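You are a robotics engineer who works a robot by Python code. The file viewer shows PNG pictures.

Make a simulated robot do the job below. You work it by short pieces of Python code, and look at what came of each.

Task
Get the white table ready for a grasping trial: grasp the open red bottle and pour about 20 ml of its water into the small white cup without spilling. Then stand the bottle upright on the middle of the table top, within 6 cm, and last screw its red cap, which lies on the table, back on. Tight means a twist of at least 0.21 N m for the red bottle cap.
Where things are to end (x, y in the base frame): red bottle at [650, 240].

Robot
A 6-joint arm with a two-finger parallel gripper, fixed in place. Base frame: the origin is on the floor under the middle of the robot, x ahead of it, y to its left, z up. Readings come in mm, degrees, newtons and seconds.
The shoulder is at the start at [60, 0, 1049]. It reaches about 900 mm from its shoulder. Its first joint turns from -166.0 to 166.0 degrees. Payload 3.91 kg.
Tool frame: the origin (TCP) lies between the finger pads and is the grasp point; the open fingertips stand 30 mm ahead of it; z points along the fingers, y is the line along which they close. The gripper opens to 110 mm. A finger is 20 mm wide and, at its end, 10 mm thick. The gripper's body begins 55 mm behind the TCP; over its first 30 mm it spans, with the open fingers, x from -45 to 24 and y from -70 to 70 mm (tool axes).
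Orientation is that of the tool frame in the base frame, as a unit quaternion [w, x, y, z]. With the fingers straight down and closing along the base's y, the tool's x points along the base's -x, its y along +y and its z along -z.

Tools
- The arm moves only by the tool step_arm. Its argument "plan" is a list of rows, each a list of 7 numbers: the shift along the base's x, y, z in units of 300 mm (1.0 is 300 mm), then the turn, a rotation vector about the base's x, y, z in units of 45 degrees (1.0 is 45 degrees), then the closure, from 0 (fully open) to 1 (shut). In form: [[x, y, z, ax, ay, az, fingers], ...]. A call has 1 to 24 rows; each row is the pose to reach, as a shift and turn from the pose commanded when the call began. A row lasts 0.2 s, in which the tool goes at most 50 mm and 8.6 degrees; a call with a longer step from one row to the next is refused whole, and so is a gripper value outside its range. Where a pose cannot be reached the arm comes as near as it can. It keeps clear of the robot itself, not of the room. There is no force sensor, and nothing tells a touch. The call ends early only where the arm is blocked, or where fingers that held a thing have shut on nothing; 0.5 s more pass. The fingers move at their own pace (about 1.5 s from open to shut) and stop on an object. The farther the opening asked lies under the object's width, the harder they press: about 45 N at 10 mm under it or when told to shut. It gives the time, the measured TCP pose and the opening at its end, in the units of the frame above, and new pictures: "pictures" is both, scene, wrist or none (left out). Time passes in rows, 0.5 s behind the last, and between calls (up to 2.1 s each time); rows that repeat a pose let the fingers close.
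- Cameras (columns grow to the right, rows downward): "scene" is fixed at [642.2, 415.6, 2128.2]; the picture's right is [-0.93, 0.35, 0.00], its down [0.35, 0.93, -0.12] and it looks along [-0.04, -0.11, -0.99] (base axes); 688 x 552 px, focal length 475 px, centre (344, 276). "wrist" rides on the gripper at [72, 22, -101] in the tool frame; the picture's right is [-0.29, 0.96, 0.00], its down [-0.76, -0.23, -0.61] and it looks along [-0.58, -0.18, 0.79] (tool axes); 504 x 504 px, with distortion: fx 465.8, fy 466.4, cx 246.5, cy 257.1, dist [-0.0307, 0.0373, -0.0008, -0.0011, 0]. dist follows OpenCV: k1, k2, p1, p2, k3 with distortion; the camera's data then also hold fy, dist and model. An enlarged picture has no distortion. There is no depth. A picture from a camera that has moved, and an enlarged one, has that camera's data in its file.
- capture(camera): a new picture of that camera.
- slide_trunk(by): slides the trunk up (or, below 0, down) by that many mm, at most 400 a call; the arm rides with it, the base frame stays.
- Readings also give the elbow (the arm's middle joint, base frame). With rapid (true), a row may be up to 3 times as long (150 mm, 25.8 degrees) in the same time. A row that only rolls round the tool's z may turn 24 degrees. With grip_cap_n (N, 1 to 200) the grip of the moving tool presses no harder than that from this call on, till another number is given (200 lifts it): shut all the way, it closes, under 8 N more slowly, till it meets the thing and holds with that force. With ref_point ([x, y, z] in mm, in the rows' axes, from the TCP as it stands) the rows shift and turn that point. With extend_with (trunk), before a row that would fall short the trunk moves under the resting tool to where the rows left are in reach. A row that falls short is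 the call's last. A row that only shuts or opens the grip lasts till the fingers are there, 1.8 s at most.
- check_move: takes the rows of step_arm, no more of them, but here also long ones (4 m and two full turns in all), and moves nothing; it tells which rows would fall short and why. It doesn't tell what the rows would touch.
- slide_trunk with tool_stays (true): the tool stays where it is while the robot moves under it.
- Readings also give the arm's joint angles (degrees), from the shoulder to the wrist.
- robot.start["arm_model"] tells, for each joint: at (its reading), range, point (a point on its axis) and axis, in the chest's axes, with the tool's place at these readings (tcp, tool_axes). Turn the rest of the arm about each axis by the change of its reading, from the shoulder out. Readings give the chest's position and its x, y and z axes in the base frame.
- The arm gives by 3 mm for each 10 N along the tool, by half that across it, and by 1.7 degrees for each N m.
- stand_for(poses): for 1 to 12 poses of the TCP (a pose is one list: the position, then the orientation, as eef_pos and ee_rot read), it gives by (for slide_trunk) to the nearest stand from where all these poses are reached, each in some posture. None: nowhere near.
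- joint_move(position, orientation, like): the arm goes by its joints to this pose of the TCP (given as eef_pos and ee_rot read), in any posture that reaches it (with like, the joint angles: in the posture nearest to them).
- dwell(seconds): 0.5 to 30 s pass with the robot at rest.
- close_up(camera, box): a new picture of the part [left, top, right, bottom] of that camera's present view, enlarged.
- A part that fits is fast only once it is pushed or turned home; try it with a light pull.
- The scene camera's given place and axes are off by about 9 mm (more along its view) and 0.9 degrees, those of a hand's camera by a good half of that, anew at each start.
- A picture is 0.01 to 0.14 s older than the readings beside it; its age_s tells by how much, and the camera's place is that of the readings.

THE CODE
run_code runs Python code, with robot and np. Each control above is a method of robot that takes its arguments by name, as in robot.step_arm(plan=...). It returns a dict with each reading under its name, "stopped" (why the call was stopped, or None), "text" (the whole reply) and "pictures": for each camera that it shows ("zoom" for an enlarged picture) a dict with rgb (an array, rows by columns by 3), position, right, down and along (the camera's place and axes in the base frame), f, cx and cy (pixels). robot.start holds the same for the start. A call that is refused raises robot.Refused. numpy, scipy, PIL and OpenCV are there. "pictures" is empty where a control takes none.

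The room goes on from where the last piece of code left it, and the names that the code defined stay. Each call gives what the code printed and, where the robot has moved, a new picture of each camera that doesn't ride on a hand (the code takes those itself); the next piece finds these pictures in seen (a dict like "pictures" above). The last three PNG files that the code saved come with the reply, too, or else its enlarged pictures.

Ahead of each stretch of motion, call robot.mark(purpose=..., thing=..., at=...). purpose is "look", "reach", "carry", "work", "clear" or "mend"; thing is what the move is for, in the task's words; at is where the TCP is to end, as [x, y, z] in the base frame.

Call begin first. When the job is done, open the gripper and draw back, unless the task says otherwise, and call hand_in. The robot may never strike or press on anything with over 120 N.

Request:
begin()

```text
The code runs in /workdir/runs/start0.
clock: 0.0
eef_pos: [168.6, 360.4, 1217.9]
ee_rot: [0.0, 0.001, 1.0, -0.001]
opening: 110.1
joint angles: [-73.0, 10.8, 0.0, 72.4, 0.0, 96.8, 73.0]
elbow: [68.8, 38.3, 1412.4]
trunk travel left (down, up): [-489.0, 101.0]
chest position: [1.0, 1.1, 1049.2]
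chest axes: [[1.0, 0.0, 0.0001], [0.0, 1.0, -0.0011], [-0.0001, 0.0011, 1.0]]
at 0 s; pictures: scene
```

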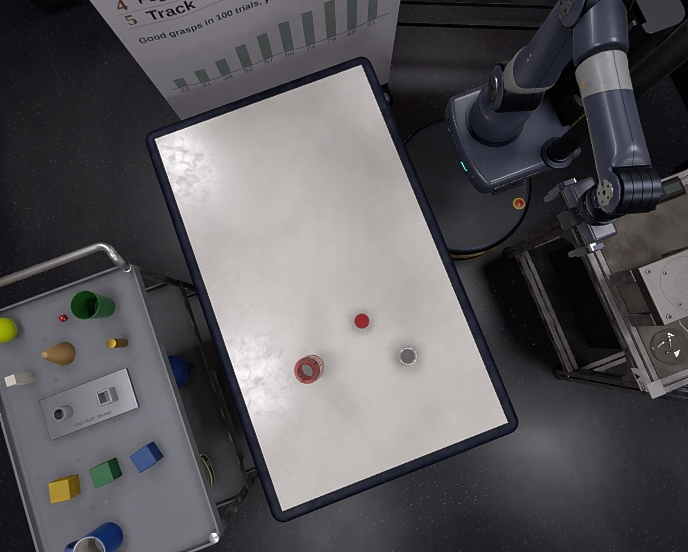

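```python
import json
from PIL import Image
s=robot.start
for k,v in s.items():
    if k!='pictures': print(k,v)
for k,v in s['pictures'].items():
    print(k,{a:b for a,b in v.items() if a!='rgb'})
z1=robot.close_up(camera='scene',box=[280,290,430,410])
print({a:b for a,b in z1['pictures']['zoom'].items() if a!='rgb'}, z1['pictures']['zoom']['rgb'].shape)
Image.fromarray(z1['pictures']['zoom']['rgb']).save('z1.png')
w=robot.capture(camera='wrist')
print(w['text'])
print({a:b for a,b in w['pictures']['wrist'].items() if a!='rgb'})
Image.fromarray(w['pictures']['wrist']['rgb']).save('w0.png')
```

```text
stopped None
text clock: 0.0
eef_pos: [168.6, 360.4, 1217.9]
ee_rot: [0.0, 0.001, 1.0, -0.001]
opening: 110.1
joint angles: [-73.0, 10.8, 0.0, 72.4, 0.0, 96.8, 73.0]
elbow: [68.8, 38.3, 1412.4]
trunk travel left (down, up): [-489.0, 101.0]
chest position: [1.0, 1.1, 1049.2]
chest axes: [[1.0, 0.0, 0.0001], [0.0, 1.0, -0.0011], [-0.0001, 0.0011, 1.0]]
clock 0.0
eef_pos [168.6, 360.4, 1217.9]
ee_rot [0.0, 0.001, 1.0, -0.001]
opening 110.1
joint angles [-73.0, 10.8, 0.0, 72.4, 0.0, 96.8, 73.0]
elbow [68.8, 38.3, 1412.4]
trunk travel left (down, up) [-489.0, 101.0]
chest position [1.0, 1.1, 1049.2]
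chest axes [[1.0, 0.0, 0.0001], [0.0, 1.0, -0.0011], [-0.0001, 0.0011, 1.0]]
arm_model {'at': [-73.02, 10.77, 0.0, 72.43, 0.0, 96.8, 73.02], 'range': [[-164.0, 164.0], [-84.0, 118.0], [0.0, 0.0], [2.0, 152.0], [-164.0, 164.0], [-115.0, 115.0], [-172.0, 172.0]], 'point': [[60.1, -1.0, -165.5], [60.1, -1.1, 0.2], [66.1, 18.3, 107.5], [71.4, 35.3, 363.4], [103.6, 140.9, 346.4], [169.9, 357.8, 373.7], [169.9, 357.9, 303.7]], 'axis': [[-0.0001, 0.0011, -1.0], [-0.9564, 0.292, 0.0004], [0.0, 0.0, 0.0], [-0.9564, 0.292, 0.0004], [0.29, 0.9495, 0.1194], [-0.9564, 0.2921, 0.0003], [0.0, 0.0011, -1.0]], 'slides': [False, False, False, False, False, False, False], 'tcp': [169.9, 358.0, 168.7], 'tool_axes': [[-1.0, -0.0001, 0.0], [-0.0001, 1.0, 0.0011], [0.0, 0.0011, -1.0]]}
scene {'position': array([ 642.2,  415.6, 2128.2]), 'right': array([-0.9349,  0.3548,  0.    ]), 'down': array([ 0.3523,  0.9283, -0.1191]), 'along': array([-0.0423, -0.1114, -0.9929]), 'f': 475.4, 'cx': 344.0, 'cy': 276.0, 'age_s': 0.079}
wrist {'position': array([  97. ,  381.8, 1318.3]), 'right': array([ 0.2898,  0.9571, -0.001 ]), 'down': array([ 0.7592, -0.2292,  0.6091]), 'along': array([ 0.5828, -0.1773, -0.793 ]), 'f': 465.8, 'cx': 246.5, 'cy': 257.1, 'fy': 466.4, 'dist': array([-0.0307,  0.0373, -0.0008, -0.0011,  0.    ]), 'model': 'radial', 'age_s': 0.052}
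{'position': array([ 642.2,  415.6, 2128.2]), 'right': array([-0.9349,  0.3548,  0.    ]), 'down': array([ 0.3523,  0.9283, -0.1191]), 'along': array([-0.0423, -0.1114, -0.9929]), 'f': 2180.5, 'cx': 293.5, 'cy': -63.4, 'age_s': 0.079} (552, 688, 3)
taken
{'position': array([  97. ,  381.8, 1318.3]), 'right': array([ 0.2898,  0.9571, -0.001 ]), 'down': array([ 0.7592, -0.2292,  0.6091]), 'along': array([ 0.5828, -0.1773, -0.793 ]), 'f': 465.8, 'cx': 246.5, 'cy': 257.1, 'fy': 466.4, 'dist': array([-0.0307,  0.0373, -0.0008, -0.0011,  0.    ]), 'model': 'radial', 'age_s': 0.052}
at 0 s; pictures: z1.png, w0.png
```

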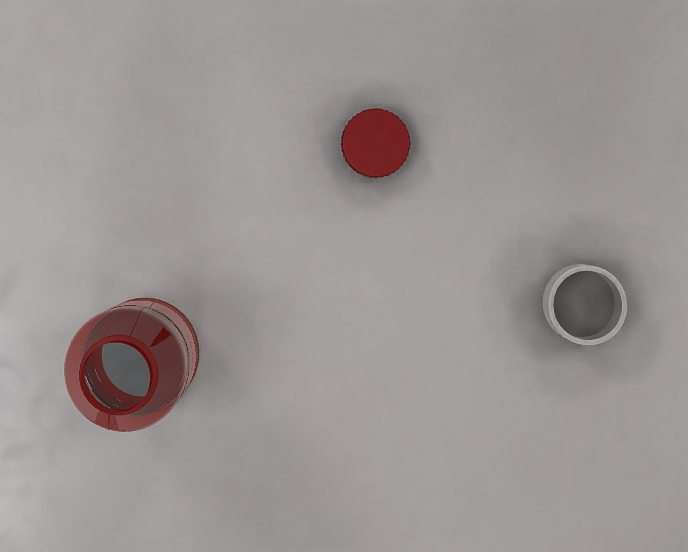

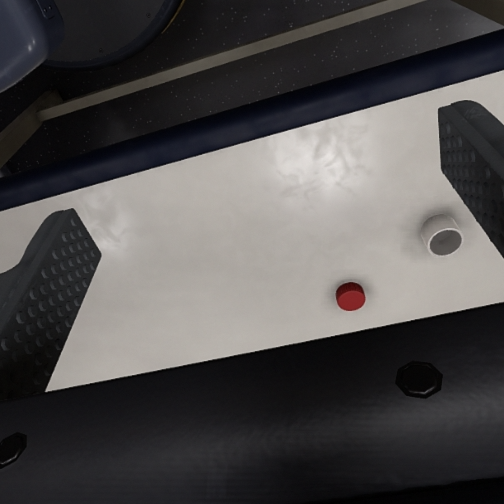

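```python
import cv2
from scipy.spatial.transform import Rotation as Rot
def zoom(cam,box,name=None):
    p=robot.close_up(camera=cam,box=[float(b) for b in box])['pictures']['zoom']
    if name: Image.fromarray(p['rgb']).save(name)
    return p
def ray(p,u,v):
    fx=p['f'];fy=p.get('fy',fx)
    if 'dist' in p and p['dist'] is not None:
        K=np.array([[fx,0,p['cx']],[0,fy,p['cy']],[0,0,1]])
        x,y=cv2.undistortPoints(np.array([[[u,v]]],float),K,np.array(p['dist']))[0,0]
    else: x=(u-p['cx'])/fx;y=(v-p['cy'])/fy
    d=np.array(p['along'])+x*np.array(p['right'])+y*np.array(p['down'])
    return np.array(p['position'],float),d/np.linalg.norm(d)
def atz(p,u,v,z):
    o,d=ray(p,u,v);return o+d*(z-o[2])/d[2]
def proj(p,P):
    P=np.atleast_2d(P)-p['position'];M=np.array([p['right'],p['down'],p['along']]);c=P@M.T
    x=c[:,0]/c[:,2];y=c[:,1]/c[:,2]
    if 'dist' in p and p['dist'] is not None:
        k1,k2,p1,p2,k3=p['dist'];r2=x*x+y*y;g=1+k1*r2+k2*r2**2+k3*r2**3
        x,y=x*g+2*p1*x*y+p2*(r2+2*x*x),y*g+p1*(r2+2*y*y)+2*p2*x*y
    return np.c_[p['cx']+p['f']*x,p['cy']+p.get('fy',p['f'])*y]
def tri(rs):
    A=np.zeros((3,3));b=np.zeros(3)
    for o,d in rs:
        M=np.eye(3)-np.outer(d,d);A+=M;b+=M@o
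    X=np.linalg.solve(A,b)
    return X,[float(np.linalg.norm(np.cross(X-o,d))) for o,d in rs]
zb=zoom('scene',[284,350,334,390],'zb.png')
wc=zoom('wrist',[400,195,484,279],'wcup.png')
wk=zoom('wrist',[308,254,392,338],'wcap.png')
for p in (zb,wc,wk): print({a:b for a,b in p.items() if a!='rgb'},p['rgb'].shape)
```

```text
{'position': array([ 642.2,  415.6, 2128.2]), 'right': array([-0.9349,  0.3548,  0.    ]), 'down': array([ 0.3523,  0.9283, -0.1191]), 'along': array([-0.0423, -0.1114, -0.9929]), 'f': 6541.5, 'cx': 825.6, 'cy': -1017.4, 'age_s': 0.079} (552, 688, 3)
{'position': array([  97. ,  381.8, 1318.3]), 'right': array([ 0.2898,  0.9571, -0.001 ]), 'down': array([ 0.7592, -0.2292,  0.6091]), 'along': array([ 0.5828, -0.1773, -0.793 ]), 'f': 2756.1, 'cx': -911.7, 'cy': 370.9, 'age_s': 0.052} (504, 504, 3)
{'position': array([  97. ,  381.8, 1318.3]), 'right': array([ 0.2898,  0.9571, -0.001 ]), 'down': array([ 0.7592, -0.2292,  0.6091]), 'along': array([ 0.5828, -0.1773, -0.793 ]), 'f': 2775.0, 'cx': -366.9, 'cy': 19.2, 'age_s': 0.052} (504, 504, 3)
at 0 s; pictures: zb.png, wcup.png, wcap.png
```

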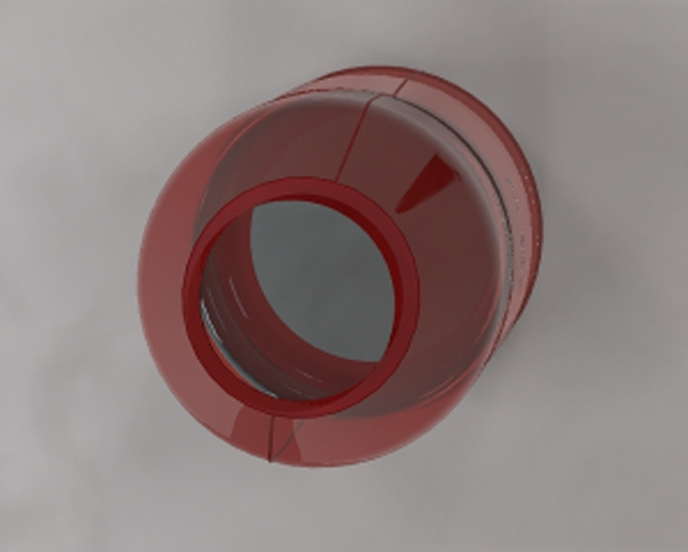

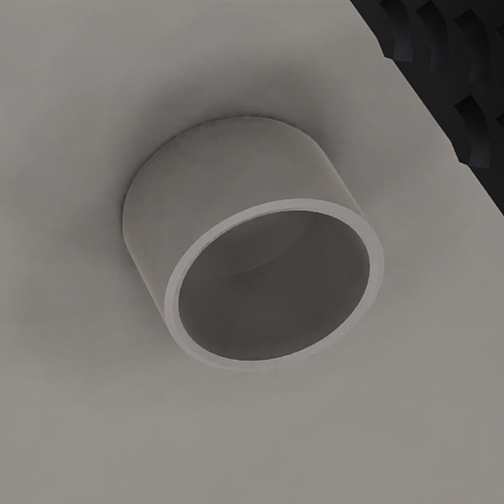

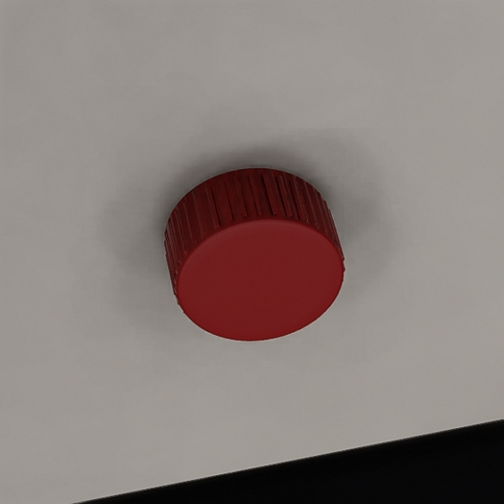

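```python
Z1=z1['pictures']['zoom'];S0=s['pictures']['scene']
capT,e=tri([ray(Z1,376,143),ray(wk,260,280)]);print(capT,e)
cupT,e=tri([ray(Z1,587.5,305),ray(wc,274,285)]);print(cupT,e)
for nm,P,px in (('cap',capT,68.5),('cup',cupT,80)):
    print(nm,'dia',px/Z1['f']*((P-Z1['position'])@Z1['along']))
for nm,P,px,p in (('cap',capT,170,wk),('cup',cupT,225,wc)):
    print(nm,'dia',px/p['f']*((P-p['position'])@p['along']))
for z in (800,830,850):
    print(z,[atz(S0,u,v,z).round() for u,v in ((147,135),(368,55),(519,428),(277,521))])
    print(atz(zb,372,236,z))
zcup=zoom('scene',[388,340,428,372],'zcup.png');zcap=zoom('scene',[342,305,382,337],'zcap.png')
```

```text
[584.57556807 398.00321151 819.45139493] [4.428060757333835, 4.428060757334011]
[504.15450735 530.35473145 833.95467052] [4.498931746271686, 4.498931746271558]
cap dia 40.96033871554178
cup dia 46.892431456908994
cap dia 41.46610321913965
cup dia 48.57707134635943
800 [array([ 976., -325.,  800.]), array([ 283., -328.,  800.]), array([289., 823., 800.]), array([984., 815., 800.])]
[759.92847557 470.34667274 800.        ]
830 [array([ 968., -308.,  830.]), array([ 291., -311.,  830.]), array([297., 814., 830.]), array([976., 806., 830.])]
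[757.26934723 469.11011184 830.        ]
850 [array([ 963., -297.,  850.]), array([ 297., -300.,  850.]), array([303., 807., 850.]), array([971., 800., 850.])]
[755.496595   468.28573791 850.        ]
at 0 s; pictures: zcup.png, zcap.png
```

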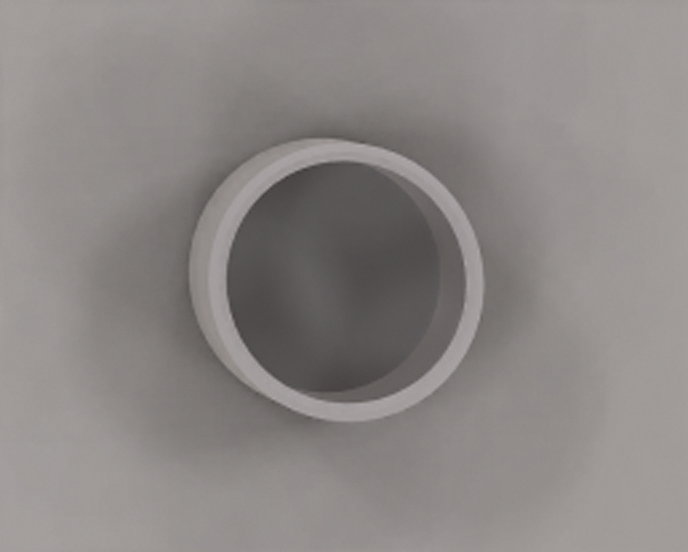

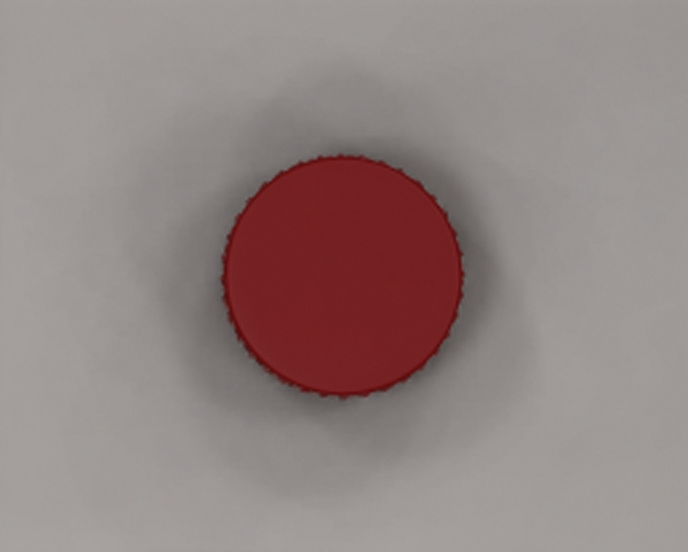

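```python
zg=zoom('scene',[535,160,675,272],'zg.png')
AM=s['arm_model']
def FK(q,chest=np.array([0,0,1049.2]),allp=False):
    R=np.eye(3);t=np.zeros(3);pts=[]
    for i in range(7):
        ax=np.array(AM['axis'][i],float);p=np.array(AM['point'][i])
        pts.append(R@p+t+chest)
        if np.linalg.norm(ax)<.5: continue
        Ri=Rot.from_rotvec(ax/np.linalg.norm(ax)*np.radians(q[i]-AM['at'][i])).as_matrix()
        t=t+R@(p-Ri@p);R=R@Ri
    P=R@np.array(AM['tcp'])+t+chest;Rt=R@np.array(AM['tool_axes']).T
    return (P,Rt,pts) if allp else (P,Rt)
from scipy.optimize import least_squares
def IK(P,R,q0):
    idx=[0,1,3,4,5,6]
    def f(x):
        q=np.zeros(7);q[idx]=x;p,r=FK(q)
        return np.r_[p-P,200*Rot.from_matrix(r@R.T).as_rotvec()]
    r=least_squares(f,np.array(q0)[idx]);q=np.zeros(7);q[idx]=r.x
    return q,np.linalg.norm(r.fun)
def Rtool(head,pitch):
    R0=np.diag([-1.,1,-1])
    return Rot.from_euler('z',head,degrees=True).as_matrix()@Rot.from_euler('y',-(90-pitch),degrees=True).as_matrix()@R0
def q2R(q): return Rot.from_quat([q[1],q[2],q[3],q[0]]).as_matrix()
def R2q(R):
    q=Rot.from_matrix(R).as_quat();return [q[3],q[0],q[1],q[2]]
np.set_printoptions(precision=2,suppress=True,linewidth=160)
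q0=np.array(s['joint angles'])
print(FK(q0))
for hd in (25,33,45):
  for p in (20,25,30):
    print(hd,p,IK(np.array([775,465,885.]),Rtool(hd,p),[-33,60,0,40,0,20,0]))
for yaw in (0,90,170):
    print(IK(np.array([650,240,990.]),Rtool(yaw,90),[-22,60,0,40,0,80,-yaw]))
print(IK(np.array([595,395,833.]),Rtool(0,90),[-22,60,0,40,0,80,0]))
print(IK(np.array([650,240,885.]),Rtool(22,25),[-22,60,0,40,0,-20,0]))
```

```text
(array([ 170.08,  358.14, 1217.88]), array([[-1., -0., -0.],
       [-0.,  1.,  0.],
       [ 0.,  0., -1.]]))
25 20 (array([-35.44,  86.01,   0.  ,  25.28, -95.49,   9.87,  99.14]), np.float64(1.3130642822759633e-13))
25 25 (array([ -35.34,   85.76,    0.  ,   22.7 ,  126.09,  -11.64, -122.28]), np.float64(2.6543974265386824e-13))
25 30 (array([-35.22,  86.27,   0.  ,  18.72, -30.38,  17.74,  34.3 ]), np.float64(4.039172804701051e-12))
33 20 (array([-33.14,  85.41,   0.  ,  26.59,   4.23,  -1.97,  -4.22]), np.float64(3.9936332063757365e-11))
33 25 (array([-33.14,  85.14,   0.  ,  24.07,  -1.42,   5.83,   1.44]), np.float64(4.469029636739744e-12))
33 30 (array([-33.14,  85.6 ,   0.  ,  20.17,  -0.58,  14.27,   0.59]), np.float64(3.018705736667355e-13))
45 20 (array([-29.69,  86.7 ,   0.  ,  23.73,  88.91,  14.35, -94.26]), np.float64(1.3947582526450847e-12))
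45 25 (array([-29.84,  86.49,   0.  ,  21.12,  59.6 ,  15.92, -65.18]), np.float64(4.734647339957486e-13))
45 30 (array([-30.03,  87.07,   0.  ,  16.99,  38.35,  21.1 , -44.08]), np.float64(2.502702333131529e-12))
(array([-22.26,  61.24,   0.  ,  33.22,  -0.05,  85.56,  22.27]), np.float64(1.8983400553618021e-13))
(array([-22.25,  61.22,   0.  ,  33.25,  -0.05,  85.55, -67.74]), np.float64(3.7258321569154907e-13))
(array([ -22.25,   61.23,    0.  ,   33.24,   -0.05,   85.55, -147.74]), np.float64(3.470841696778016e-13))
(array([-36.53,  77.83,   0.  ,  27.5 ,  -0.05,  74.7 ,  36.55]), np.float64(5.1978285117057414e-11))
(array([-22.33,  57.8 ,   0.  ,  88.89,   0.63, -31.67,  -0.43]), np.float64(1.7694379566807303e-13))
at 0 s; pictures: zg.png
```

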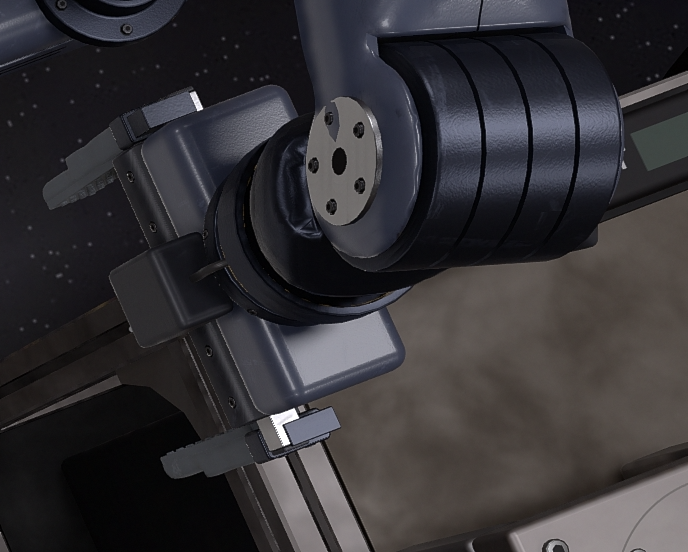

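```python
from scipy.spatial.transform import Slerp
def IKn(P,R,q0,dz=0,it=30):
    idx=[0,1,3,4,5,6];q=np.array(q0,float);P=np.array(P,float)-[0,0,dz]
    for k in range(it):
        Rc=np.eye(3);t=np.zeros(3);axs=[];pts=[]
        for i in idx:
            ax=np.array(AM['axis'][i],float);ax/=np.linalg.norm(ax);p=np.array(AM['point'][i])
            axs.append(Rc@ax);pts.append(Rc@p+t)
            Ri=cv2.Rodrigues(ax*np.radians(q[i]-AM['at'][i]))[0]
            t=t+Rc@(p-Ri@p);Rc=Rc@Ri
        Pc=Rc@np.array(AM['tcp'])+t;Rt=Rc@np.array(AM['tool_axes']).T
        e=np.r_[P-Pc-[0,0,1049.2],200*Rot.from_matrix(R@Rt.T).as_rotvec()]
        if np.linalg.norm(e)<.05:break
        J=np.array([np.r_[np.cross(a,Pc-p),200*a] for a,p in zip(axs,pts)]).T
        d=np.linalg.solve(J.T@J+4*np.eye(6),J.T@e);m=np.abs(d).max()
        q[idx]+=np.degrees(d*min(1,.3/m))
    return q,np.linalg.norm(e)
def rv(ax,deg): ax=np.array(ax,float);return Rot.from_rotvec(ax/np.linalg.norm(ax)*np.radians(deg)).as_matrix()
def hv(a): return np.array([np.cos(np.radians(a)),np.sin(np.radians(a)),0])
def track(keys,q,dz,n=8):
    out=[];er=0
    for (P0,R0),(P1,R1) in zip(keys[:-1],keys[1:]):
        sl=Slerp([0,1],Rot.from_matrix([R0,R1]))
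        for t in np.linspace(0,1,n+1)[1:]:
            q,e=IKn(P0+(P1-P0)*t,sl(t).as_matrix(),q,dz);out.append(q);er=max(er,e)
    return np.array(out),er
B=np.array([775,465,885.]);C=np.array([515,527,838.]);T=np.array([650,240,885.]);ez=np.array([0,0,1.])
res=[]
for dz in (0,-100,-180):
 for hg in (33,42):
  for psi,hp in ((60,45),(90,45),(90,60),(105,50),(160,80)):
   for ht in (45,55):
    def pour(t,up):
        Rb=rv(hv(psi+90),t);a=Rb@ez
        return C+[0,0,40+up]-7*hv(psi)-80*a,Rb@Rtool(hp,25)
    keys=[(np.array(s['eef_pos']),Rtool(0,90)),(B-150*Rtool(hg,25)[:,2],Rtool(hg,30)),(B,Rtool(hg,25)),(B+[-20,0,50],Rtool(hg,25)),pour(55,40),pour(85,0),pour(55,40),(T+[0,0,50],Rtool(ht,25)),(T,Rtool(ht,25)),(T-90*Rtool(ht,25)[:,2],Rtool(ht,25))]
    Q,er=track(keys,IKn(*keys[0],q0,dz)[0],dz,6)
    print(dz,hg,psi,hp,ht,'err %.1f minJ6 %.0f minJ4 %.0f J5 %.0f..%.0f J7 %.0f..%.0f travel %.0f'%(er,Q[:,5].min(),Q[:,3].min(),Q[:,4].min(),Q[:,4].max(),Q[:,6].min(),Q[:,6].max(),np.abs(np.diff(Q,axis=0)).sum()))
```

```text
0 33 60 45 45 err 0.0 minJ6 -97 minJ4 23 J5 -197..-8 J7 28..194 travel 1517
0 33 60 45 55 err 0.0 minJ6 -97 minJ4 23 J5 -197..-8 J7 38..194 travel 1489
0 33 90 45 45 err 0.0 minJ6 -69 minJ4 24 J5 -418..-8 J7 45..398 travel 1602
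0 33 90 45 55 err 0.0 minJ6 -69 minJ4 24 J5 -255..-8 J7 45..228 travel 1358
0 33 90 60 45 err 0.0 minJ6 -72 minJ4 24 J5 -217..-8 J7 28..192 travel 1460
0 33 90 60 55 err 0.0 minJ6 -72 minJ4 24 J5 -217..-8 J7 38..192 travel 1427
0 33 105 50 45 err 0.0 minJ6 -55 minJ4 24 J5 -418..-8 J7 45..398 travel 1549
0 33 105 50 55 err 0.0 minJ6 -55 minJ4 24 J5 -435..-8 J7 45..408 travel 1588
0 33 160 80 45 err 0.0 minJ6 -6 minJ4 24 J5 -238..-8 J7 45..218 travel 1239
0 33 160 80 55 err 0.0 minJ6 -6 minJ4 24 J5 -255..-8 J7 45..228 travel 1267
0 42 60 45 45 err 0.0 minJ6 7 minJ4 22 J5 -16..128 J7 -152..60 travel 1704
0 42 60 45 55 err 0.0 minJ6 7 minJ4 22 J5 -16..112 J7 -142..60 travel 1677
0 42 90 45 45 err 0.0 minJ6 5 minJ4 22 J5 -238..112 J7 -119..218 travel 1790
0 42 90 45 55 err 0.0 minJ6 -48 minJ4 22 J5 -75..112 J7 -119..60 travel 1549
0 42 90 60 45 err 0.0 minJ6 6 minJ4 22 J5 -37..128 J7 -152..60 travel 1627
0 42 90 60 55 err 0.0 minJ6 7 minJ4 22 J5 -37..112 J7 -142..60 travel 1594
0 42 105 50 45 err 0.0 minJ6 5 minJ4 22 J5 -238..112 J7 -119..218 travel 1744
0 42 105 50 55 err 0.0 minJ6 5 minJ4 22 J5 -255..112 J7 -119..228 travel 1783
0 42 160 80 45 err 0.0 minJ6 7 minJ4 22 J5 -14..174 J7 -266..60 travel 1465
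0 42 160 80 55 err 0.0 minJ6 7 minJ4 22 J5 -14..174 J7 -266..60 travel 1493
-100 33 60 45 45 err 0.0 minJ6 5 minJ4 18 J5 -19..114 J7 -133..60 travel 1184
-100 33 60 45 55 err 0.0 minJ6 5 minJ4 18 J5 -19..98 J7 -124..60 travel 1155
-100 33 90 45 45 err 0.0 minJ6 5 minJ4 26 J5 -50..114 J7 -133..60 travel 1187
-100 33 90 45 55 err 0.0 minJ6 5 minJ4 26 J5 -50..98 J7 -124..60 travel 1164
-100 33 90 60 45 err 0.0 minJ6 5 minJ4 26 J5 -36..114 J7 -133..60 travel 1110
-100 33 90 60 55 err 0.0 minJ6 5 minJ4 26 J5 -36..98 J7 -124..60 travel 1083
-100 33 105 50 45 err 0.0 minJ6 3 minJ4 26 J5 -66..114 J7 -133..60 travel 1200
-100 33 105 50 55 err 0.0 minJ6 5 minJ4 26 J5 -66..98 J7 -124..60 travel 1163
-100 33 160 80 45 err 0.0 minJ6 3 minJ4 26 J5 -19..173 J7 -265..60 travel 1300
-100 33 160 80 55 err 0.0 minJ6 3 minJ4 26 J5 -19..173 J7 -265..60 travel 1318
-100 42 60 45 45 err 0.0 minJ6 13 minJ4 18 J5 -17..114 J7 -133..58 travel 1421
-100 42 60 45 55 err 0.0 minJ6 13 minJ4 18 J5 -17..98 J7 -124..58 travel 1393
-100 42 90 45 45 err 0.0 minJ6 8 minJ4 25 J5 -50..114 J7 -133..58 travel 1424
-100 42 90 45 55 err 0.0 minJ6 11 minJ4 25 J5 -50..98 J7 -124..58 travel 1401
-100 42 90 60 45 err 0.0 minJ6 13 minJ4 25 J5 -36..114 J7 -133..58 travel 1316
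-100 42 90 60 55 err 0.0 minJ6 13 minJ4 25 J5 -36..98 J7 -124..58 travel 1289
-100 42 105 50 45 err 0.0 minJ6 3 minJ4 25 J5 -66..114 J7 -133..58 travel 1442
-100 42 105 50 55 err 0.0 minJ6 6 minJ4 25 J5 -66..98 J7 -124..58 travel 1406
-100 42 160 80 45 err 0.0 minJ6 11 minJ4 25 J5 -11..173 J7 -265..58 travel 1375
-100 42 160 80 55 err 0.0 minJ6 11 minJ4 25 J5 -11..173 J7 -265..58 travel 1393
-180 33 60 45 45 err 0.0 minJ6 16 minJ4 1 J5 -19..96 J7 -111..57 travel 1171
-180 33 60 45 55 err 0.0 minJ6 16 minJ4 1 J5 -19..86 J7 -108..57 travel 1153
-180 33 90 45 45 err 0.0 minJ6 16 minJ4 22 J5 -48..96 J7 -111..57 travel 1094
-180 33 90 45 55 err 0.0 minJ6 16 minJ4 22 J5 -48..86 J7 -108..57 travel 1082
-180 33 90 60 45 err 0.0 minJ6 16 minJ4 22 J5 -35..96 J7 -111..57 travel 1052
-180 33 90 60 55 err 0.0 minJ6 16 minJ4 22 J5 -35..86 J7 -108..57 travel 1035
-180 33 105 50 45 err 0.0 minJ6 14 minJ4 22 J5 -61..96 J7 -111..57 travel 1059
-180 33 105 50 55 err 0.0 minJ6 16 minJ4 22 J5 -61..86 J7 -108..57 travel 1053
-180 33 160 80 45 err 0.0 minJ6 6 minJ4 22 J5 -15..171 J7 -262..57 travel 1322
-180 33 160 80 55 err 0.0 minJ6 6 minJ4 22 J5 -15..171 J7 -262..57 travel 1324
-180 42 60 45 45 err 0.0 minJ6 21 minJ4 1 J5 -19..96 J7 -111..56 travel 1317
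-180 42 60 45 55 err 0.0 minJ6 21 minJ4 1 J5 -19..86 J7 -108..56 travel 1300
-180 42 90 45 45 err 0.0 minJ6 16 minJ4 20 J5 -48..96 J7 -111..56 travel 1239
-180 42 90 45 55 err 0.0 minJ6 21 minJ4 20 J5 -48..86 J7 -108..56 travel 1227
-180 42 90 60 45 err 0.0 minJ6 21 minJ4 20 J5 -35..96 J7 -111..56 travel 1160
-180 42 90 60 55 err 0.0 minJ6 21 minJ4 20 J5 -35..86 J7 -108..56 travel 1144
-180 42 105 50 45 err 0.0 minJ6 14 minJ4 20 J5 -61..96 J7 -111..56 travel 1209
-180 42 105 50 55 err 0.0 minJ6 17 minJ4 20 J5 -61..86 J7 -108..56 travel 1203
-180 42 160 80 45 err 0.0 minJ6 12 minJ4 20 J5 -10..171 J7 -262..56 travel 1366
-180 42 160 80 55 err 0.0 minJ6 12 minJ4 20 J5 -10..171 J7 -262..56 travel 1367
at 0 s; pictures: none, as the robot has not moved
```

```python
class St: pass
st=St();st.P=np.array([169.3,359.6,1217.9]);st.R=Rtool(0,90);st.g=0.;st.last=s
def rows_of(poses,P0=None,R0=None):
    P0=st.P if P0 is None else P0;R0=st.R if R0 is None else R0
    return [[*map(float,(P-P0)/300),*map(float,np.degrees(Rot.from_matrix(R@R0.T).as_rotvec())/45),float(g)] for P,R,g in poses]
def show(r):
    Rm=q2R(r['ee_rot'])
    print('t',r['clock'],'pos',r['eef_pos'],'dP',np.array(r['eef_pos'])-st.P,'dR',np.degrees(Rot.from_matrix(Rm@st.R.T).as_rotvec()),'open',r['opening'],'q',r['joint angles'],'chest',r['chest position'],'stopped',r['stopped'])
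def run(poses,**kw):
    r=robot.step_arm(plan=rows_of(poses),**kw)
    st.P,st.R,st.g=poses[-1];st.P=np.array(st.P,float);st.last=r;show(r)
    if r['stopped']: print(r['text'])
    return r
def ease(n,f=.35):
    t=np.linspace(0,1,1001);v=np.minimum(1,np.minimum(t,1-t)/f);v=np.sin(v*np.pi/2)
    c=np.cumsum(v);c/=c[-1];return np.interp(np.linspace(0,1,n+1)[1:],t,c)
def line(P,R=None,g=None,v=42,w=7,nmin=2,start=None):
    P0,R0,g0=start if start else (st.P,st.R,st.g)
    P=np.array(P,float);R=R0 if R is None else R;g=g0 if g is None else g
    d=np.linalg.norm(P-P0);a=np.degrees(Rot.from_matrix(R@R0.T).magnitude())
    n=max(nmin,int(np.ceil(1.35*max(d/v,a/w))))
    sl=Slerp([0,1],Rot.from_matrix([R0,R]))
    return [(P0+(P-P0)*t,sl(min(t,1)).as_matrix(),g0+(g-g0)*min(t,1)) for t in ease(n)]
pl=line([410,375,1200],Rtool(28,57))
print(len(pl),robot.check_move(plan=rows_of(pl))['text'])
robot.mark(purpose='reach',thing='red bottle',at=[775,465,885])
r1=run(pl,pictures='wrist')
W1=r1['pictures']['wrist'];Image.fromarray(W1['rgb']).save('w1.png')
print(proj(W1,[[510,527,835],[590,395,818],[775,465,800]]))
```

```text
9 every row is in reach
t 3.0 pos [409.5, 374.6, 1199.4] dP [-0.5 -0.4 -0.6] dR [-0.07  0.07 -0.14] open 110.1 q [-52.0, 16.0, 0.0, 75.0, -15.0, 59.3, 28.4] chest [1.3, 1.0, 1049.2] stopped None
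[[ 326.64 -117.98]
 [ 157.86  -56.27]
 [ 201.58   77.47]]
at 3 s; pictures: scene, w1.png
```

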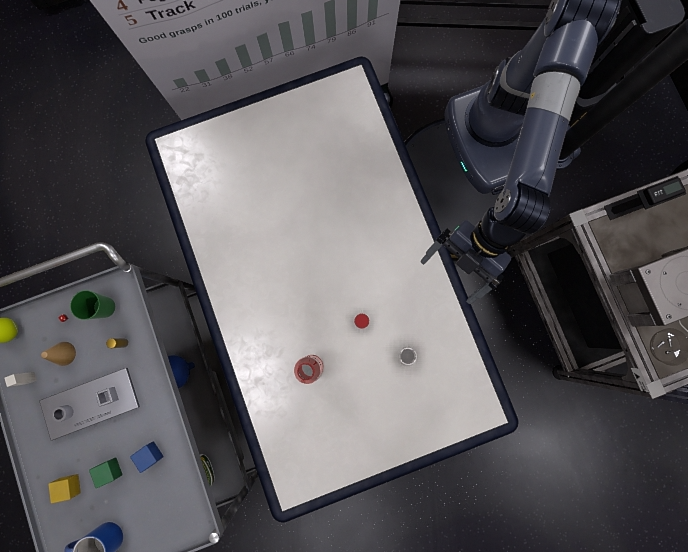

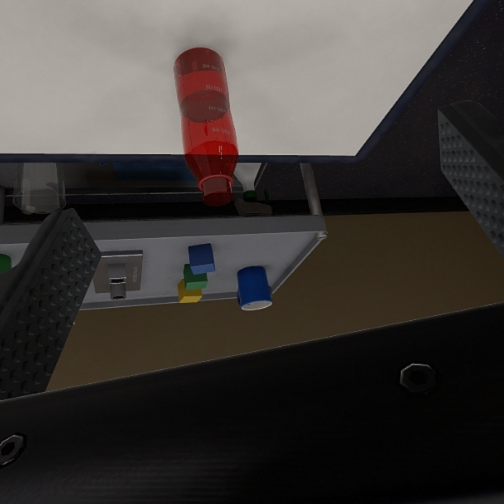

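```python
b1=zoom('wrist',[120,40,290,210]);Image.fromarray(b1['rgb']).save('b1.png')
b1a=zoom('wrist',[160,42,244,126]);Image.fromarray(b1a['rgb'][::-1,::-1]).save('b1a.png')
b1b=zoom('wrist',[170,126,254,210]);Image.fromarray(b1b['rgb']).save('b1b.png')
S1=seen['scene'];zg1=zoom('scene',[410,210,530,306])
```

```text
at 3 s; pictures: b1.png, b1a.png, b1b.png
```

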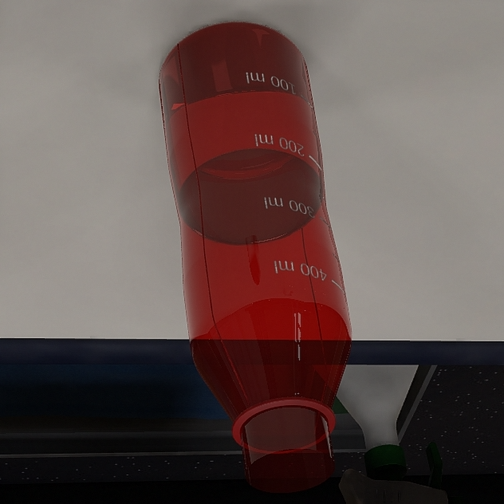

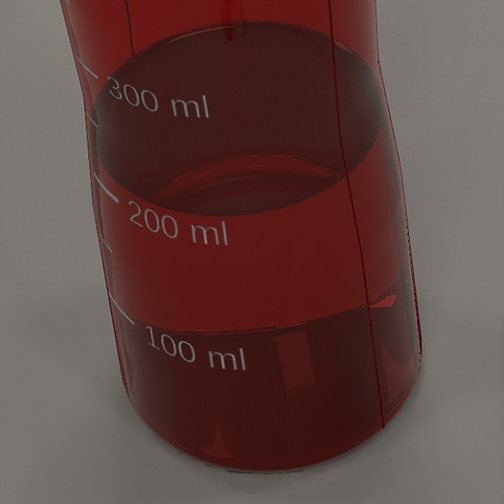

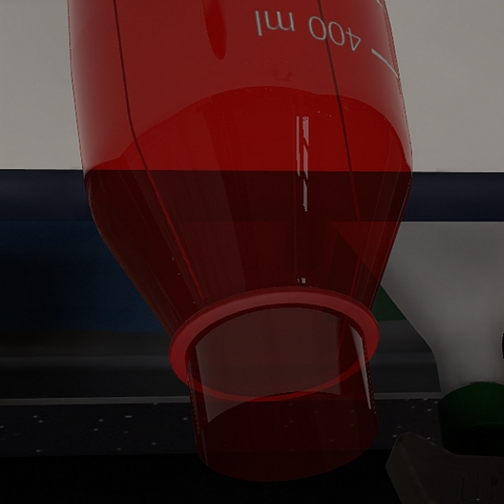

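```python
r2=robot.slide_trunk(by=-180);st.P=st.P+[0,0,-180];show(r2)
W2=robot.capture(camera='wrist')['pictures']['wrist'];Image.fromarray(W2['rgb']).save('w2.png')
print(tri([ray(zb,301,297),ray(b1b,274.5,345)]))
print(proj(W2,[[510,527,835],[590,395,818],[775,465,800],[775,465,1000]]))
```

```text
t 5.7 pos [410.8, 374.7, 1020.5] dP [ 0.8 -0.3  0.5] dR [-0.07  0.07 -0.14] open 110.1 q [-52.0, 16.0, 0.0, 74.8, -15.0, 59.4, 28.4] chest [-0.6, 1.8, 869.2] stopped None
(array([761.25, 463.85, 969.85]), [5.063296909457628, 5.063296909457577])
[[380.73  49.32]
 [176.99 101.3 ]
 [218.84 195.82]
 [245.21 364.3 ]]
at 6 s; pictures: scene, w2.png
```

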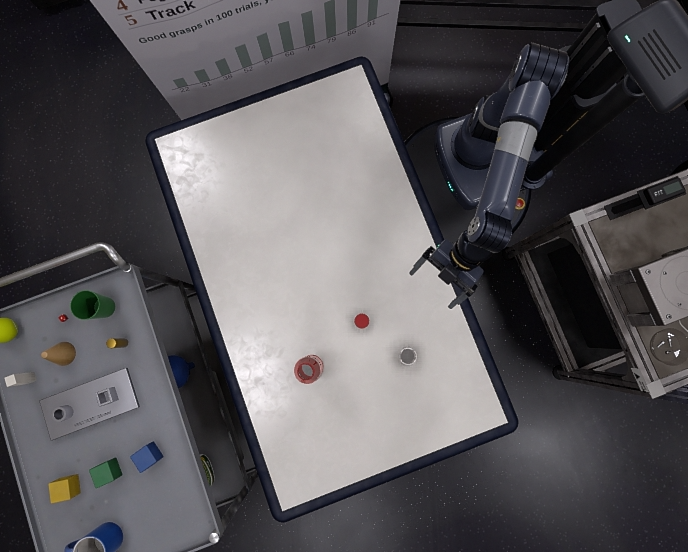

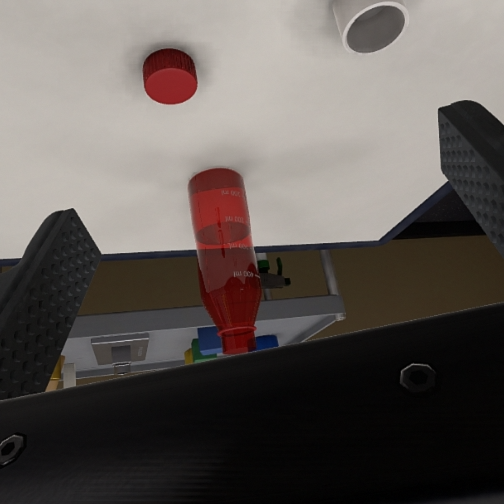

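```python
b2=zoom('wrist',[125,160,325,360],'b2.png')
c2=zoom('wrist',[328,0,412,84],'c2.png')
k2=zoom('wrist',[128,34,212,118],'k2.png')
b2a=zoom('wrist',[176,162,260,246]);b2b=zoom('wrist',[184,216,268,300]);b2c=zoom('wrist',[190,276,274,360])
def gam(im,g=.6): return (255*(im/255.)**g).astype(np.uint8)
Image.fromarray(np.hstack([gam(b2a['rgb']),gam(b2b['rgb']),gam(b2c['rgb'])])).save('b2abc.png')
Image.fromarray(np.hstack([c2['rgb'],k2['rgb']])).save('ck2.png')
Image.fromarray(gam(b2['rgb'])).save('b2.png')
```

```text
at 6 s; pictures: b2abc.png, ck2.png, b2.png
```

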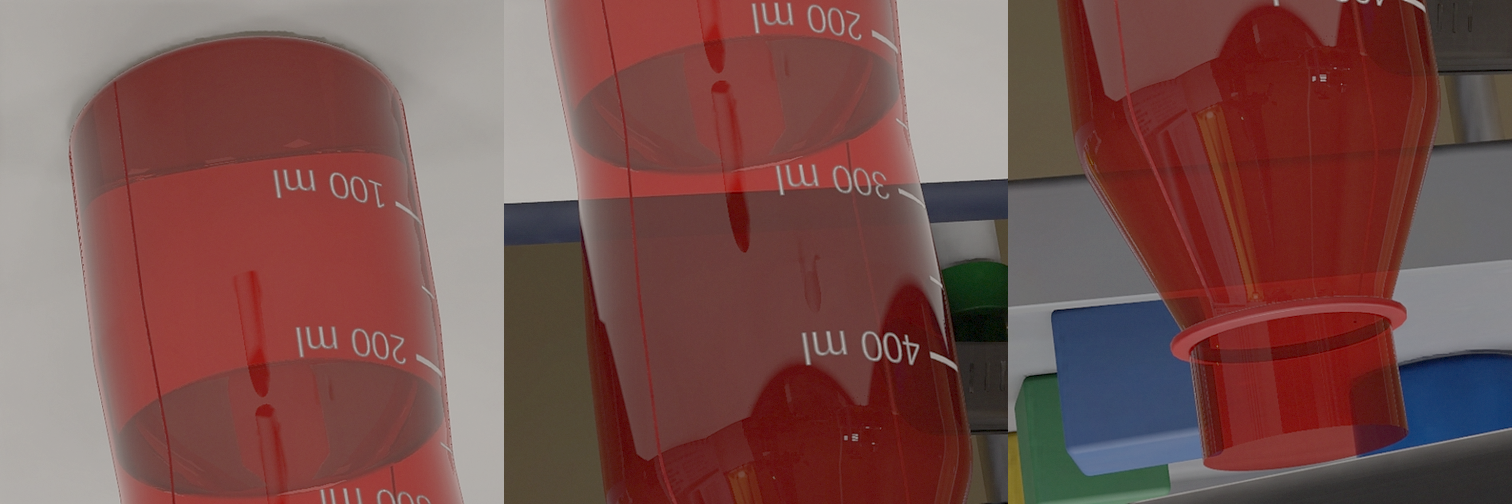

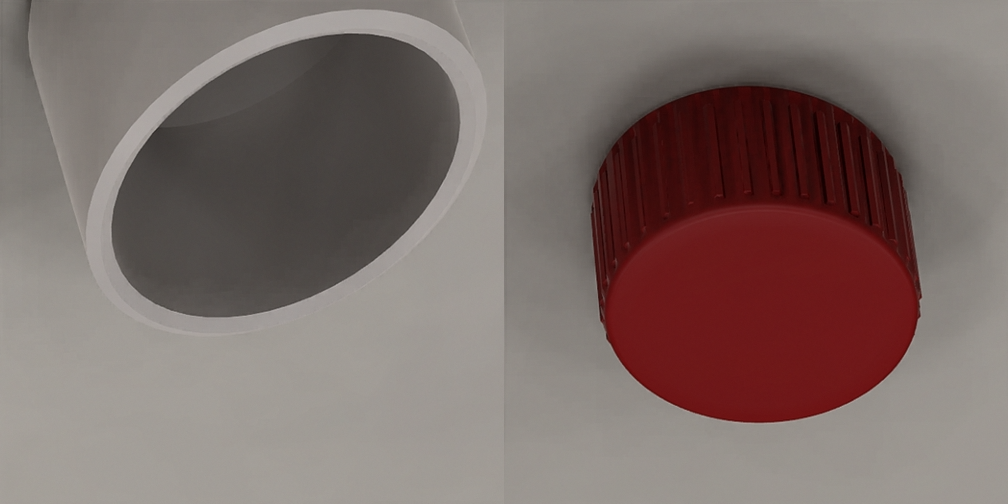

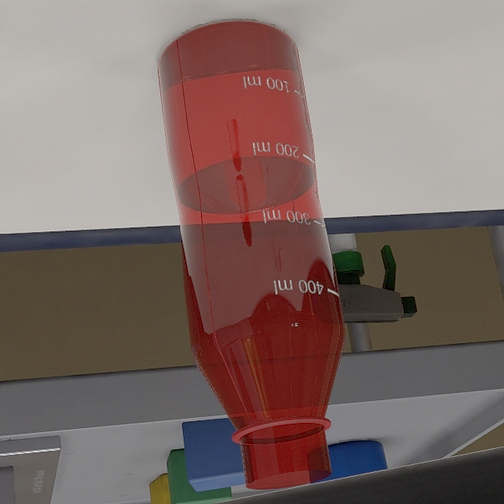

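```python
def camM(p): return np.array([p['right'],p['down'],p['along']]).T
ms=[];mr=[]
for r,p in ((s,s['pictures']['wrist']),(r1,W1),(r2,W2)):
    Rt=q2R(r['ee_rot']);ms.append(Rt.T@(p['position']-r['eef_pos']));mr.append(Rt.T@camM(p));print(ms[-1],mr[-1].T.ravel().round(4).tolist())
mt=np.mean(ms,0);mR=Rot.from_matrix(mr).mean().as_matrix()
def toolpose(p):
    Rt=Rot.from_matrix(camM(p)@mR.T).as_matrix();return p['position']-Rt@mt,Rt
stations={0:(np.array([169.3,359.6,1217.9]),toolpose(wc)[1]),1:(np.array([410,374.8,1199.8]),toolpose(W1)[1]),2:(np.array([410.2,374.8,1020.1]),toolpose(W2)[1])}
def corr(p,stn,X):
    q=dict(p)
    if stn=='s':
        M=Rot.from_rotvec(np.radians([X['sa'],X['sb'],X['sc']])).as_matrix()@camM(p);q['position']=p['position']+[X['sx'],X['sy'],X['sz']]
    else:
        P,Rt=stations[stn] if stn is not None else toolpose(p)
        P=P+[X.get(f'p{stn}{a}',0) for a in 'xyz'];Rt=Rot.from_rotvec(np.radians([X.get(f'p{stn}{a}',0) for a in 'abc'])).as_matrix()@Rt
        M=Rt@Rot.from_rotvec(np.radians([X['wa'],X['wb'],X['wc']])).as_matrix()@mR;q['position']=P+Rt@(mt+[X['wx'],X['wy'],X['wz']])
    q['right'],q['down'],q['along']=M.T;return q
circ={'capT':('kx','ky','kz','kr'),'capB':('kx','ky','tz','kr'),'cupI':('cx','cy','cz','cri'),'cupO':('cx','cy','cz','cro'),'cupB':('cx','cy','tz','crb'),
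 'col':('bx','by','colz','colr'),'mouth':('bx','by','mz','mr'),'base':('bx','by','tz','br0'),'wat':('bx','by','wz0','wr0')}
obs=[(k2,2,'capT',[(102,325),(414,308),(256,422),(160,397),(365,384),(256,205),(150,243),(370,238)]),
(k2,2,'capB',[(240,86),(150,113),(330,105),(110,148),(375,137)]),
(wk,0,'capT',[(176,288),(343,272),(255,341),(260,219),(200,327),(320,316)]),
(wk,0,'capB',[(250,168),(200,184),(300,178)]),
(c2,2,'cupI',[(111,235),(460,118),(355,33),(215,317),(350,275),(200,87),(430,197),(140,155)]),
(c2,2,'cupO',[(86,235),(487,108),(360,9),(210,335),(200,60)]),
(wc,0,'cupI',[(178,303),(371,266),(297,210),(252,360),(220,234),(335,330)]),
(wc,0,'cupO',[(164,305),(385,265),(298,198),(250,373)]),
(wc,0,'cupB',[(245,115),(123,215),(170,141),(290,124)]),
(zcup,'s','cupI',[(226,280),(467,282),(346,160),(347,403)]),
(zcup,'s','cupO',[(208,280),(485,282),(347,422),(352,142)]),
(zcap,'s','capT',[(223,276),(463,276),(343,156),(343,396)]),
(zb,'s','col',[(182,297),(420,297),(302,177),(300,417)]),
(zb,'s','base',[(385,66),(542,230),(490,110)]),
(b1b,1,'col',[(169,358),(380,332),(285,287),(265,402)]),
(b2c,2,'col',[(163,348),(399,313),(283,305),(283,355)]),
(b2c,2,'mouth',[(195,461),(399,435),(295,428),(297,467)]),
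(b1b,1,'mouth',[(285,481),(290,393),(377,428),(200,445)]),
(b2a,2,'base',[(255,36),(150,59),(340,48),(100,92)]),
(b2a,2,'wat',[(116,447),(442,402),(290,359),(270,495),(200,376),(370,473)]),
]
X=dict(kx=593,ky=395,kz=820,kr=20.5,tz=800,cx=512,cy=527,cz=836,cri=21,cro=24,crb=23,bx=770,by=460,colz=975,colr=21,mz=995,mr=17,br0=31,wz0=870,wr0=30)
prior={}
for a in 'xyz': prior['w'+a]=3.5;prior['s'+a]=7
for a in 'abc': prior['w'+a]=.35;prior['s'+a]=.6
def addst(n):
    for a in 'xyz': prior[f'p{n}{a}']=.5
    for a in 'abc': prior[f'p{n}{a}']=.08
for n in stations: addst(n)
extra=[]
def resid(X,detail=False):
    out=[]
    for p,stn,c,pts in obs:
        q=corr(p,stn,X);x,y,z,r=[X[k] for k in circ[c]]
        th=np.linspace(0,2*np.pi,181);E=proj(q,np.c_[x+r*np.cos(th),y+r*np.sin(th),z+0*th])
        pts=np.array(pts,float);mid=(E[1:]+E[:-1])/2;T=np.diff(E,axis=0);T/=np.linalg.norm(T,axis=1)[:,None]
        i=np.argmin(((pts[:,None]-mid[None])**2).sum(2),1);d=pts-mid[i];e=d[:,0]*T[i,1]-d[:,1]*T[i,0]
        if detail: print(stn,c,e.round(1))
        out+=list(e/1.5)
    for f in extra: out+=list(f(X))
    return np.array(out+[X[k]/v for k,v in prior.items()])
def fit():
    global X
    for k in prior: X.setdefault(k,0.)
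    ks=list(X);r=least_squares(lambda x:resid(dict(zip(ks,x))),[X[k] for k in ks],loss='soft_l1',f_scale=2,max_nfev=60)
    X=dict(zip(ks,r.x));sd=np.sqrt(np.diag(np.linalg.pinv(r.jac.T@r.jac)))
    print(', '.join('%s %.2f±%.2f'%(k,X[k],e) for k,e in zip(ks,sd) if k[0]!='p'));print('cost',r.cost)
fit();resid(X,True);
```

```text
[  71.64   21.06 -100.44] [-0.2879, 0.9577, -0.0009, -0.7597, -0.2289, -0.6086, -0.5832, -0.1745, 0.7934]
[  71.86   21.42 -101.06] [-0.2903, 0.957, 0.0012, -0.7589, -0.2296, -0.6094, -0.5829, -0.1779, 0.7929]
[  73.39   22.44 -101.46] [-0.2906, 0.9569, -0.001, -0.758, -0.2308, -0.6101, -0.5839, -0.1765, 0.7924]
kx 592.87±2.28, ky 390.05±2.94, kz 797.48±4.04, kr 20.61±0.14, tz 778.03±4.13, cx 510.66±1.93, cy 525.93±2.80, cz 813.10±3.96, cri 20.42±0.12, cro 23.59±0.14, crb 22.83±0.33, bx 770.66±2.63, by 458.28±3.09, colz 958.81±3.43, colr 21.03±0.14, mz 979.55±3.37, mr 17.72±0.18, br0 32.47±0.62, wz0 845.12±3.85, wr0 31.15±0.24, wx -2.88±2.43, sx -3.23±5.00, wy 1.42±2.79, sy -1.73±3.86, wz 1.01±2.68, sz 7.14±4.58, wa 0.44±0.13, sa -0.44±0.14, wb 0.93±0.12, sb -0.57±0.22, wc 0.09±0.16, sc -0.24±0.20
cost 47.787953068665324
2 capT [-2.1 -0.   1.7  2.3  7.   2.1  5.9  2.5]
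2 capB [-1.2  0.4 -0.8 -0.8 -2.1]
0 capT [-1.   0.1 -0.1 -0.2  0.2  0.4]
0 capB [-0.3 -0.  -0.2]
2 cupI [-1.2 -1.   1.3  0.5  1.3  0.   2.6  3.3]
2 cupO [ 0.4 -0.3  2.4  2.1 -1.3]
0 cupI [-0.8 -1.3  0.4  0.4 -0.8 -0. ]
0 cupO [-0.2 -0.3  0.6 -1.4]
0 cupB [-0.5  0.4  0.6 -0.4]
s cupI [-0.9 -1.3 -1.  -0.4]
s cupO [-0.4 -0.7 -0.6 -0.6]
s capT [-3.9 -0.7 -0.  -3.7]
s col [-0.3 -0.3  0.8  0.9]
s base [-2.2 -1.3 -0.3]
1 col [-1.  -0.2 -2.4 -1.3]
2 col [0.9 0.  1.8 1.2]
2 mouth [-1.5 -0.8 -1.3 -0.8]
1 mouth [0.1 0.6 0.7 1.6]
2 base [0.4 1.  1.2 2.8]
2 wat [-0.8 -0.7  2.   1.6 -0.1  0.3]
at 6 s; pictures: none, as the robot has not moved
```

```python
def sideview(p,stn,base,rr=(-45,45),zz=(-10,215),sc=4,Rb=None):
    q=corr(p,stn,X);d=np.array(base,float)-q['position'];d[2]=0;d/=np.linalg.norm(d);u=np.cross(d,ez)
    a,b=np.meshgrid(np.arange(rr[0],rr[1],1/sc),np.arange(zz[1],zz[0],-1/sc))
    uv=proj(q,np.array(base)+a.reshape(-1,1)*u+b.reshape(-1,1)*ez).astype(np.float32)
    return cv2.remap(p['rgb'],uv[:,0].reshape(a.shape),uv[:,1].reshape(a.shape),cv2.INTER_CUBIC)
def sil(p,stn,u,v,base):
    o,d=ray(corr(p,stn,X),u,v);t=((base-o)[:2]@d[:2])/(d[:2]@d[:2]);P=o+t*d-base;return round(P[2],1),round(np.hypot(*P[:2]),2)
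def oncyl(p,stn,u,v,base,r):
    o,d=ray(corr(p,stn,X),u,v);o=o-base;a=d[:2]@d[:2];b=o[:2]@d[:2];c=o[:2]@o[:2]-r*r;t=(-b-np.sqrt(max(0,b*b-a*c)))/a;P=o+t*d
    return round(P[2],2),round(np.degrees(np.arctan2(P[1],P[0])),1)
B0=np.array([X['bx'],X['by'],X['tz']])
ims=[gam(sideview(p,n,B0)) for p,n in ((b2,2),(b1,1))]
m=np.zeros_like(ims[0])
for p in (b2a,b2b,b2c):
    v=gam(sideview(p,2,B0));k=cv2.erode((v.sum(2)>0).astype(np.uint8),np.ones((5,5)))>0;m[k]=v[k]
im=np.ascontiguousarray(np.hstack([m,ims[1]]))
for z in range(0,211,10):
    y=int((215-z)*4);cv2.line(im,(0,y),(25,y),(255,255,0),1);cv2.putText(im,str(z),(0,y-2),0,.4,(255,255,0))
Image.fromarray(im).save('side.png')
print('ticks',[oncyl(*a,B0,32.5) for a in ((b2a,2,396,204),(b2a,2,421,288),(b2a,2,416,357),(b2b,2,368,33),(b2b,2,393,119),(b2b,2,395,189),(b2b,2,427,278),(b2b,2,427,354))])
print([sil(b2a,2,*a,B0) for a in ((70,150),(403,105),(76,230),(417,190),(85,310),(430,270),(94,370),(439,330),(106,425),(444,390),(117,480),(452,450))])
print([sil(b2b,2,*a,B0) for a in ((76,180),(410,150),(79,240),(425,210),(82,300),(440,280),(91,400),(458,380),(99,470),(467,450))])
print([sil(b2c,2,*a,B0) for a in ((64,140),(431,100),(85,185),(422,170),(130,257),(406,230),(173,325),(390,290),(186,400),(393,380))])
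```

```text
ticks [(np.float64(31.37), np.float64(134.7)), (np.float64(47.33), np.float64(125.3)), (np.float64(64.62), np.float64(138.3)), (np.float64(64.54), np.float64(138.3)), (np.float64(80.85), np.float64(130.9)), (np.float64(96.05), np.float64(137.7)), (np.float64(111.41), np.float64(124.2)), (np.float64(127.65), np.float64(134.8))]
[(np.float64(1.5), np.float64(33.24)), (np.float64(1.7), np.float64(33.45)), (np.float64(19.5), np.float64(33.92)), (np.float64(21.0), np.float64(33.36)), (np.float64(37.1), np.float64(34.02)), (np.float64(38.8), np.float64(33.24)), (np.float64(50.1), np.float64(33.67)), (np.float64(51.9), np.float64(33.0)), (np.float64(61.9), np.float64(32.64)), (np.float64(64.5), np.float64(32.02)), (np.float64(73.4), np.float64(31.82)), (np.float64(77.1), np.float64(31.62))]
[(np.float64(78.4), np.float64(31.02)), (np.float64(82.0), np.float64(31.97)), (np.float64(90.5), np.float64(31.8)), (np.float64(94.6), np.float64(32.86)), (np.float64(102.5), np.float64(32.57)), (np.float64(108.8), np.float64(33.42)), (np.float64(122.1), np.float64(33.11)), (np.float64(128.5), np.float64(33.59)), (np.float64(135.5), np.float64(33.17)), (np.float64(141.9), np.float64(33.07))]
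[(np.float64(141.0), np.float64(33.7)), (np.float64(143.7), np.float64(32.83)), (np.float64(149.8), np.float64(30.94)), (np.float64(156.2), np.float64(29.14)), (np.float64(163.9), np.float64(24.6)), (np.float64(166.5), np.float64(24.58)), (np.float64(177.0), np.float64(18.62)), (np.float64(176.6), np.float64(20.09)), (np.float64(190.4), np.float64(18.07)), (np.float64(192.5), np.float64(18.12))]
at 6 s; pictures: side.png
```

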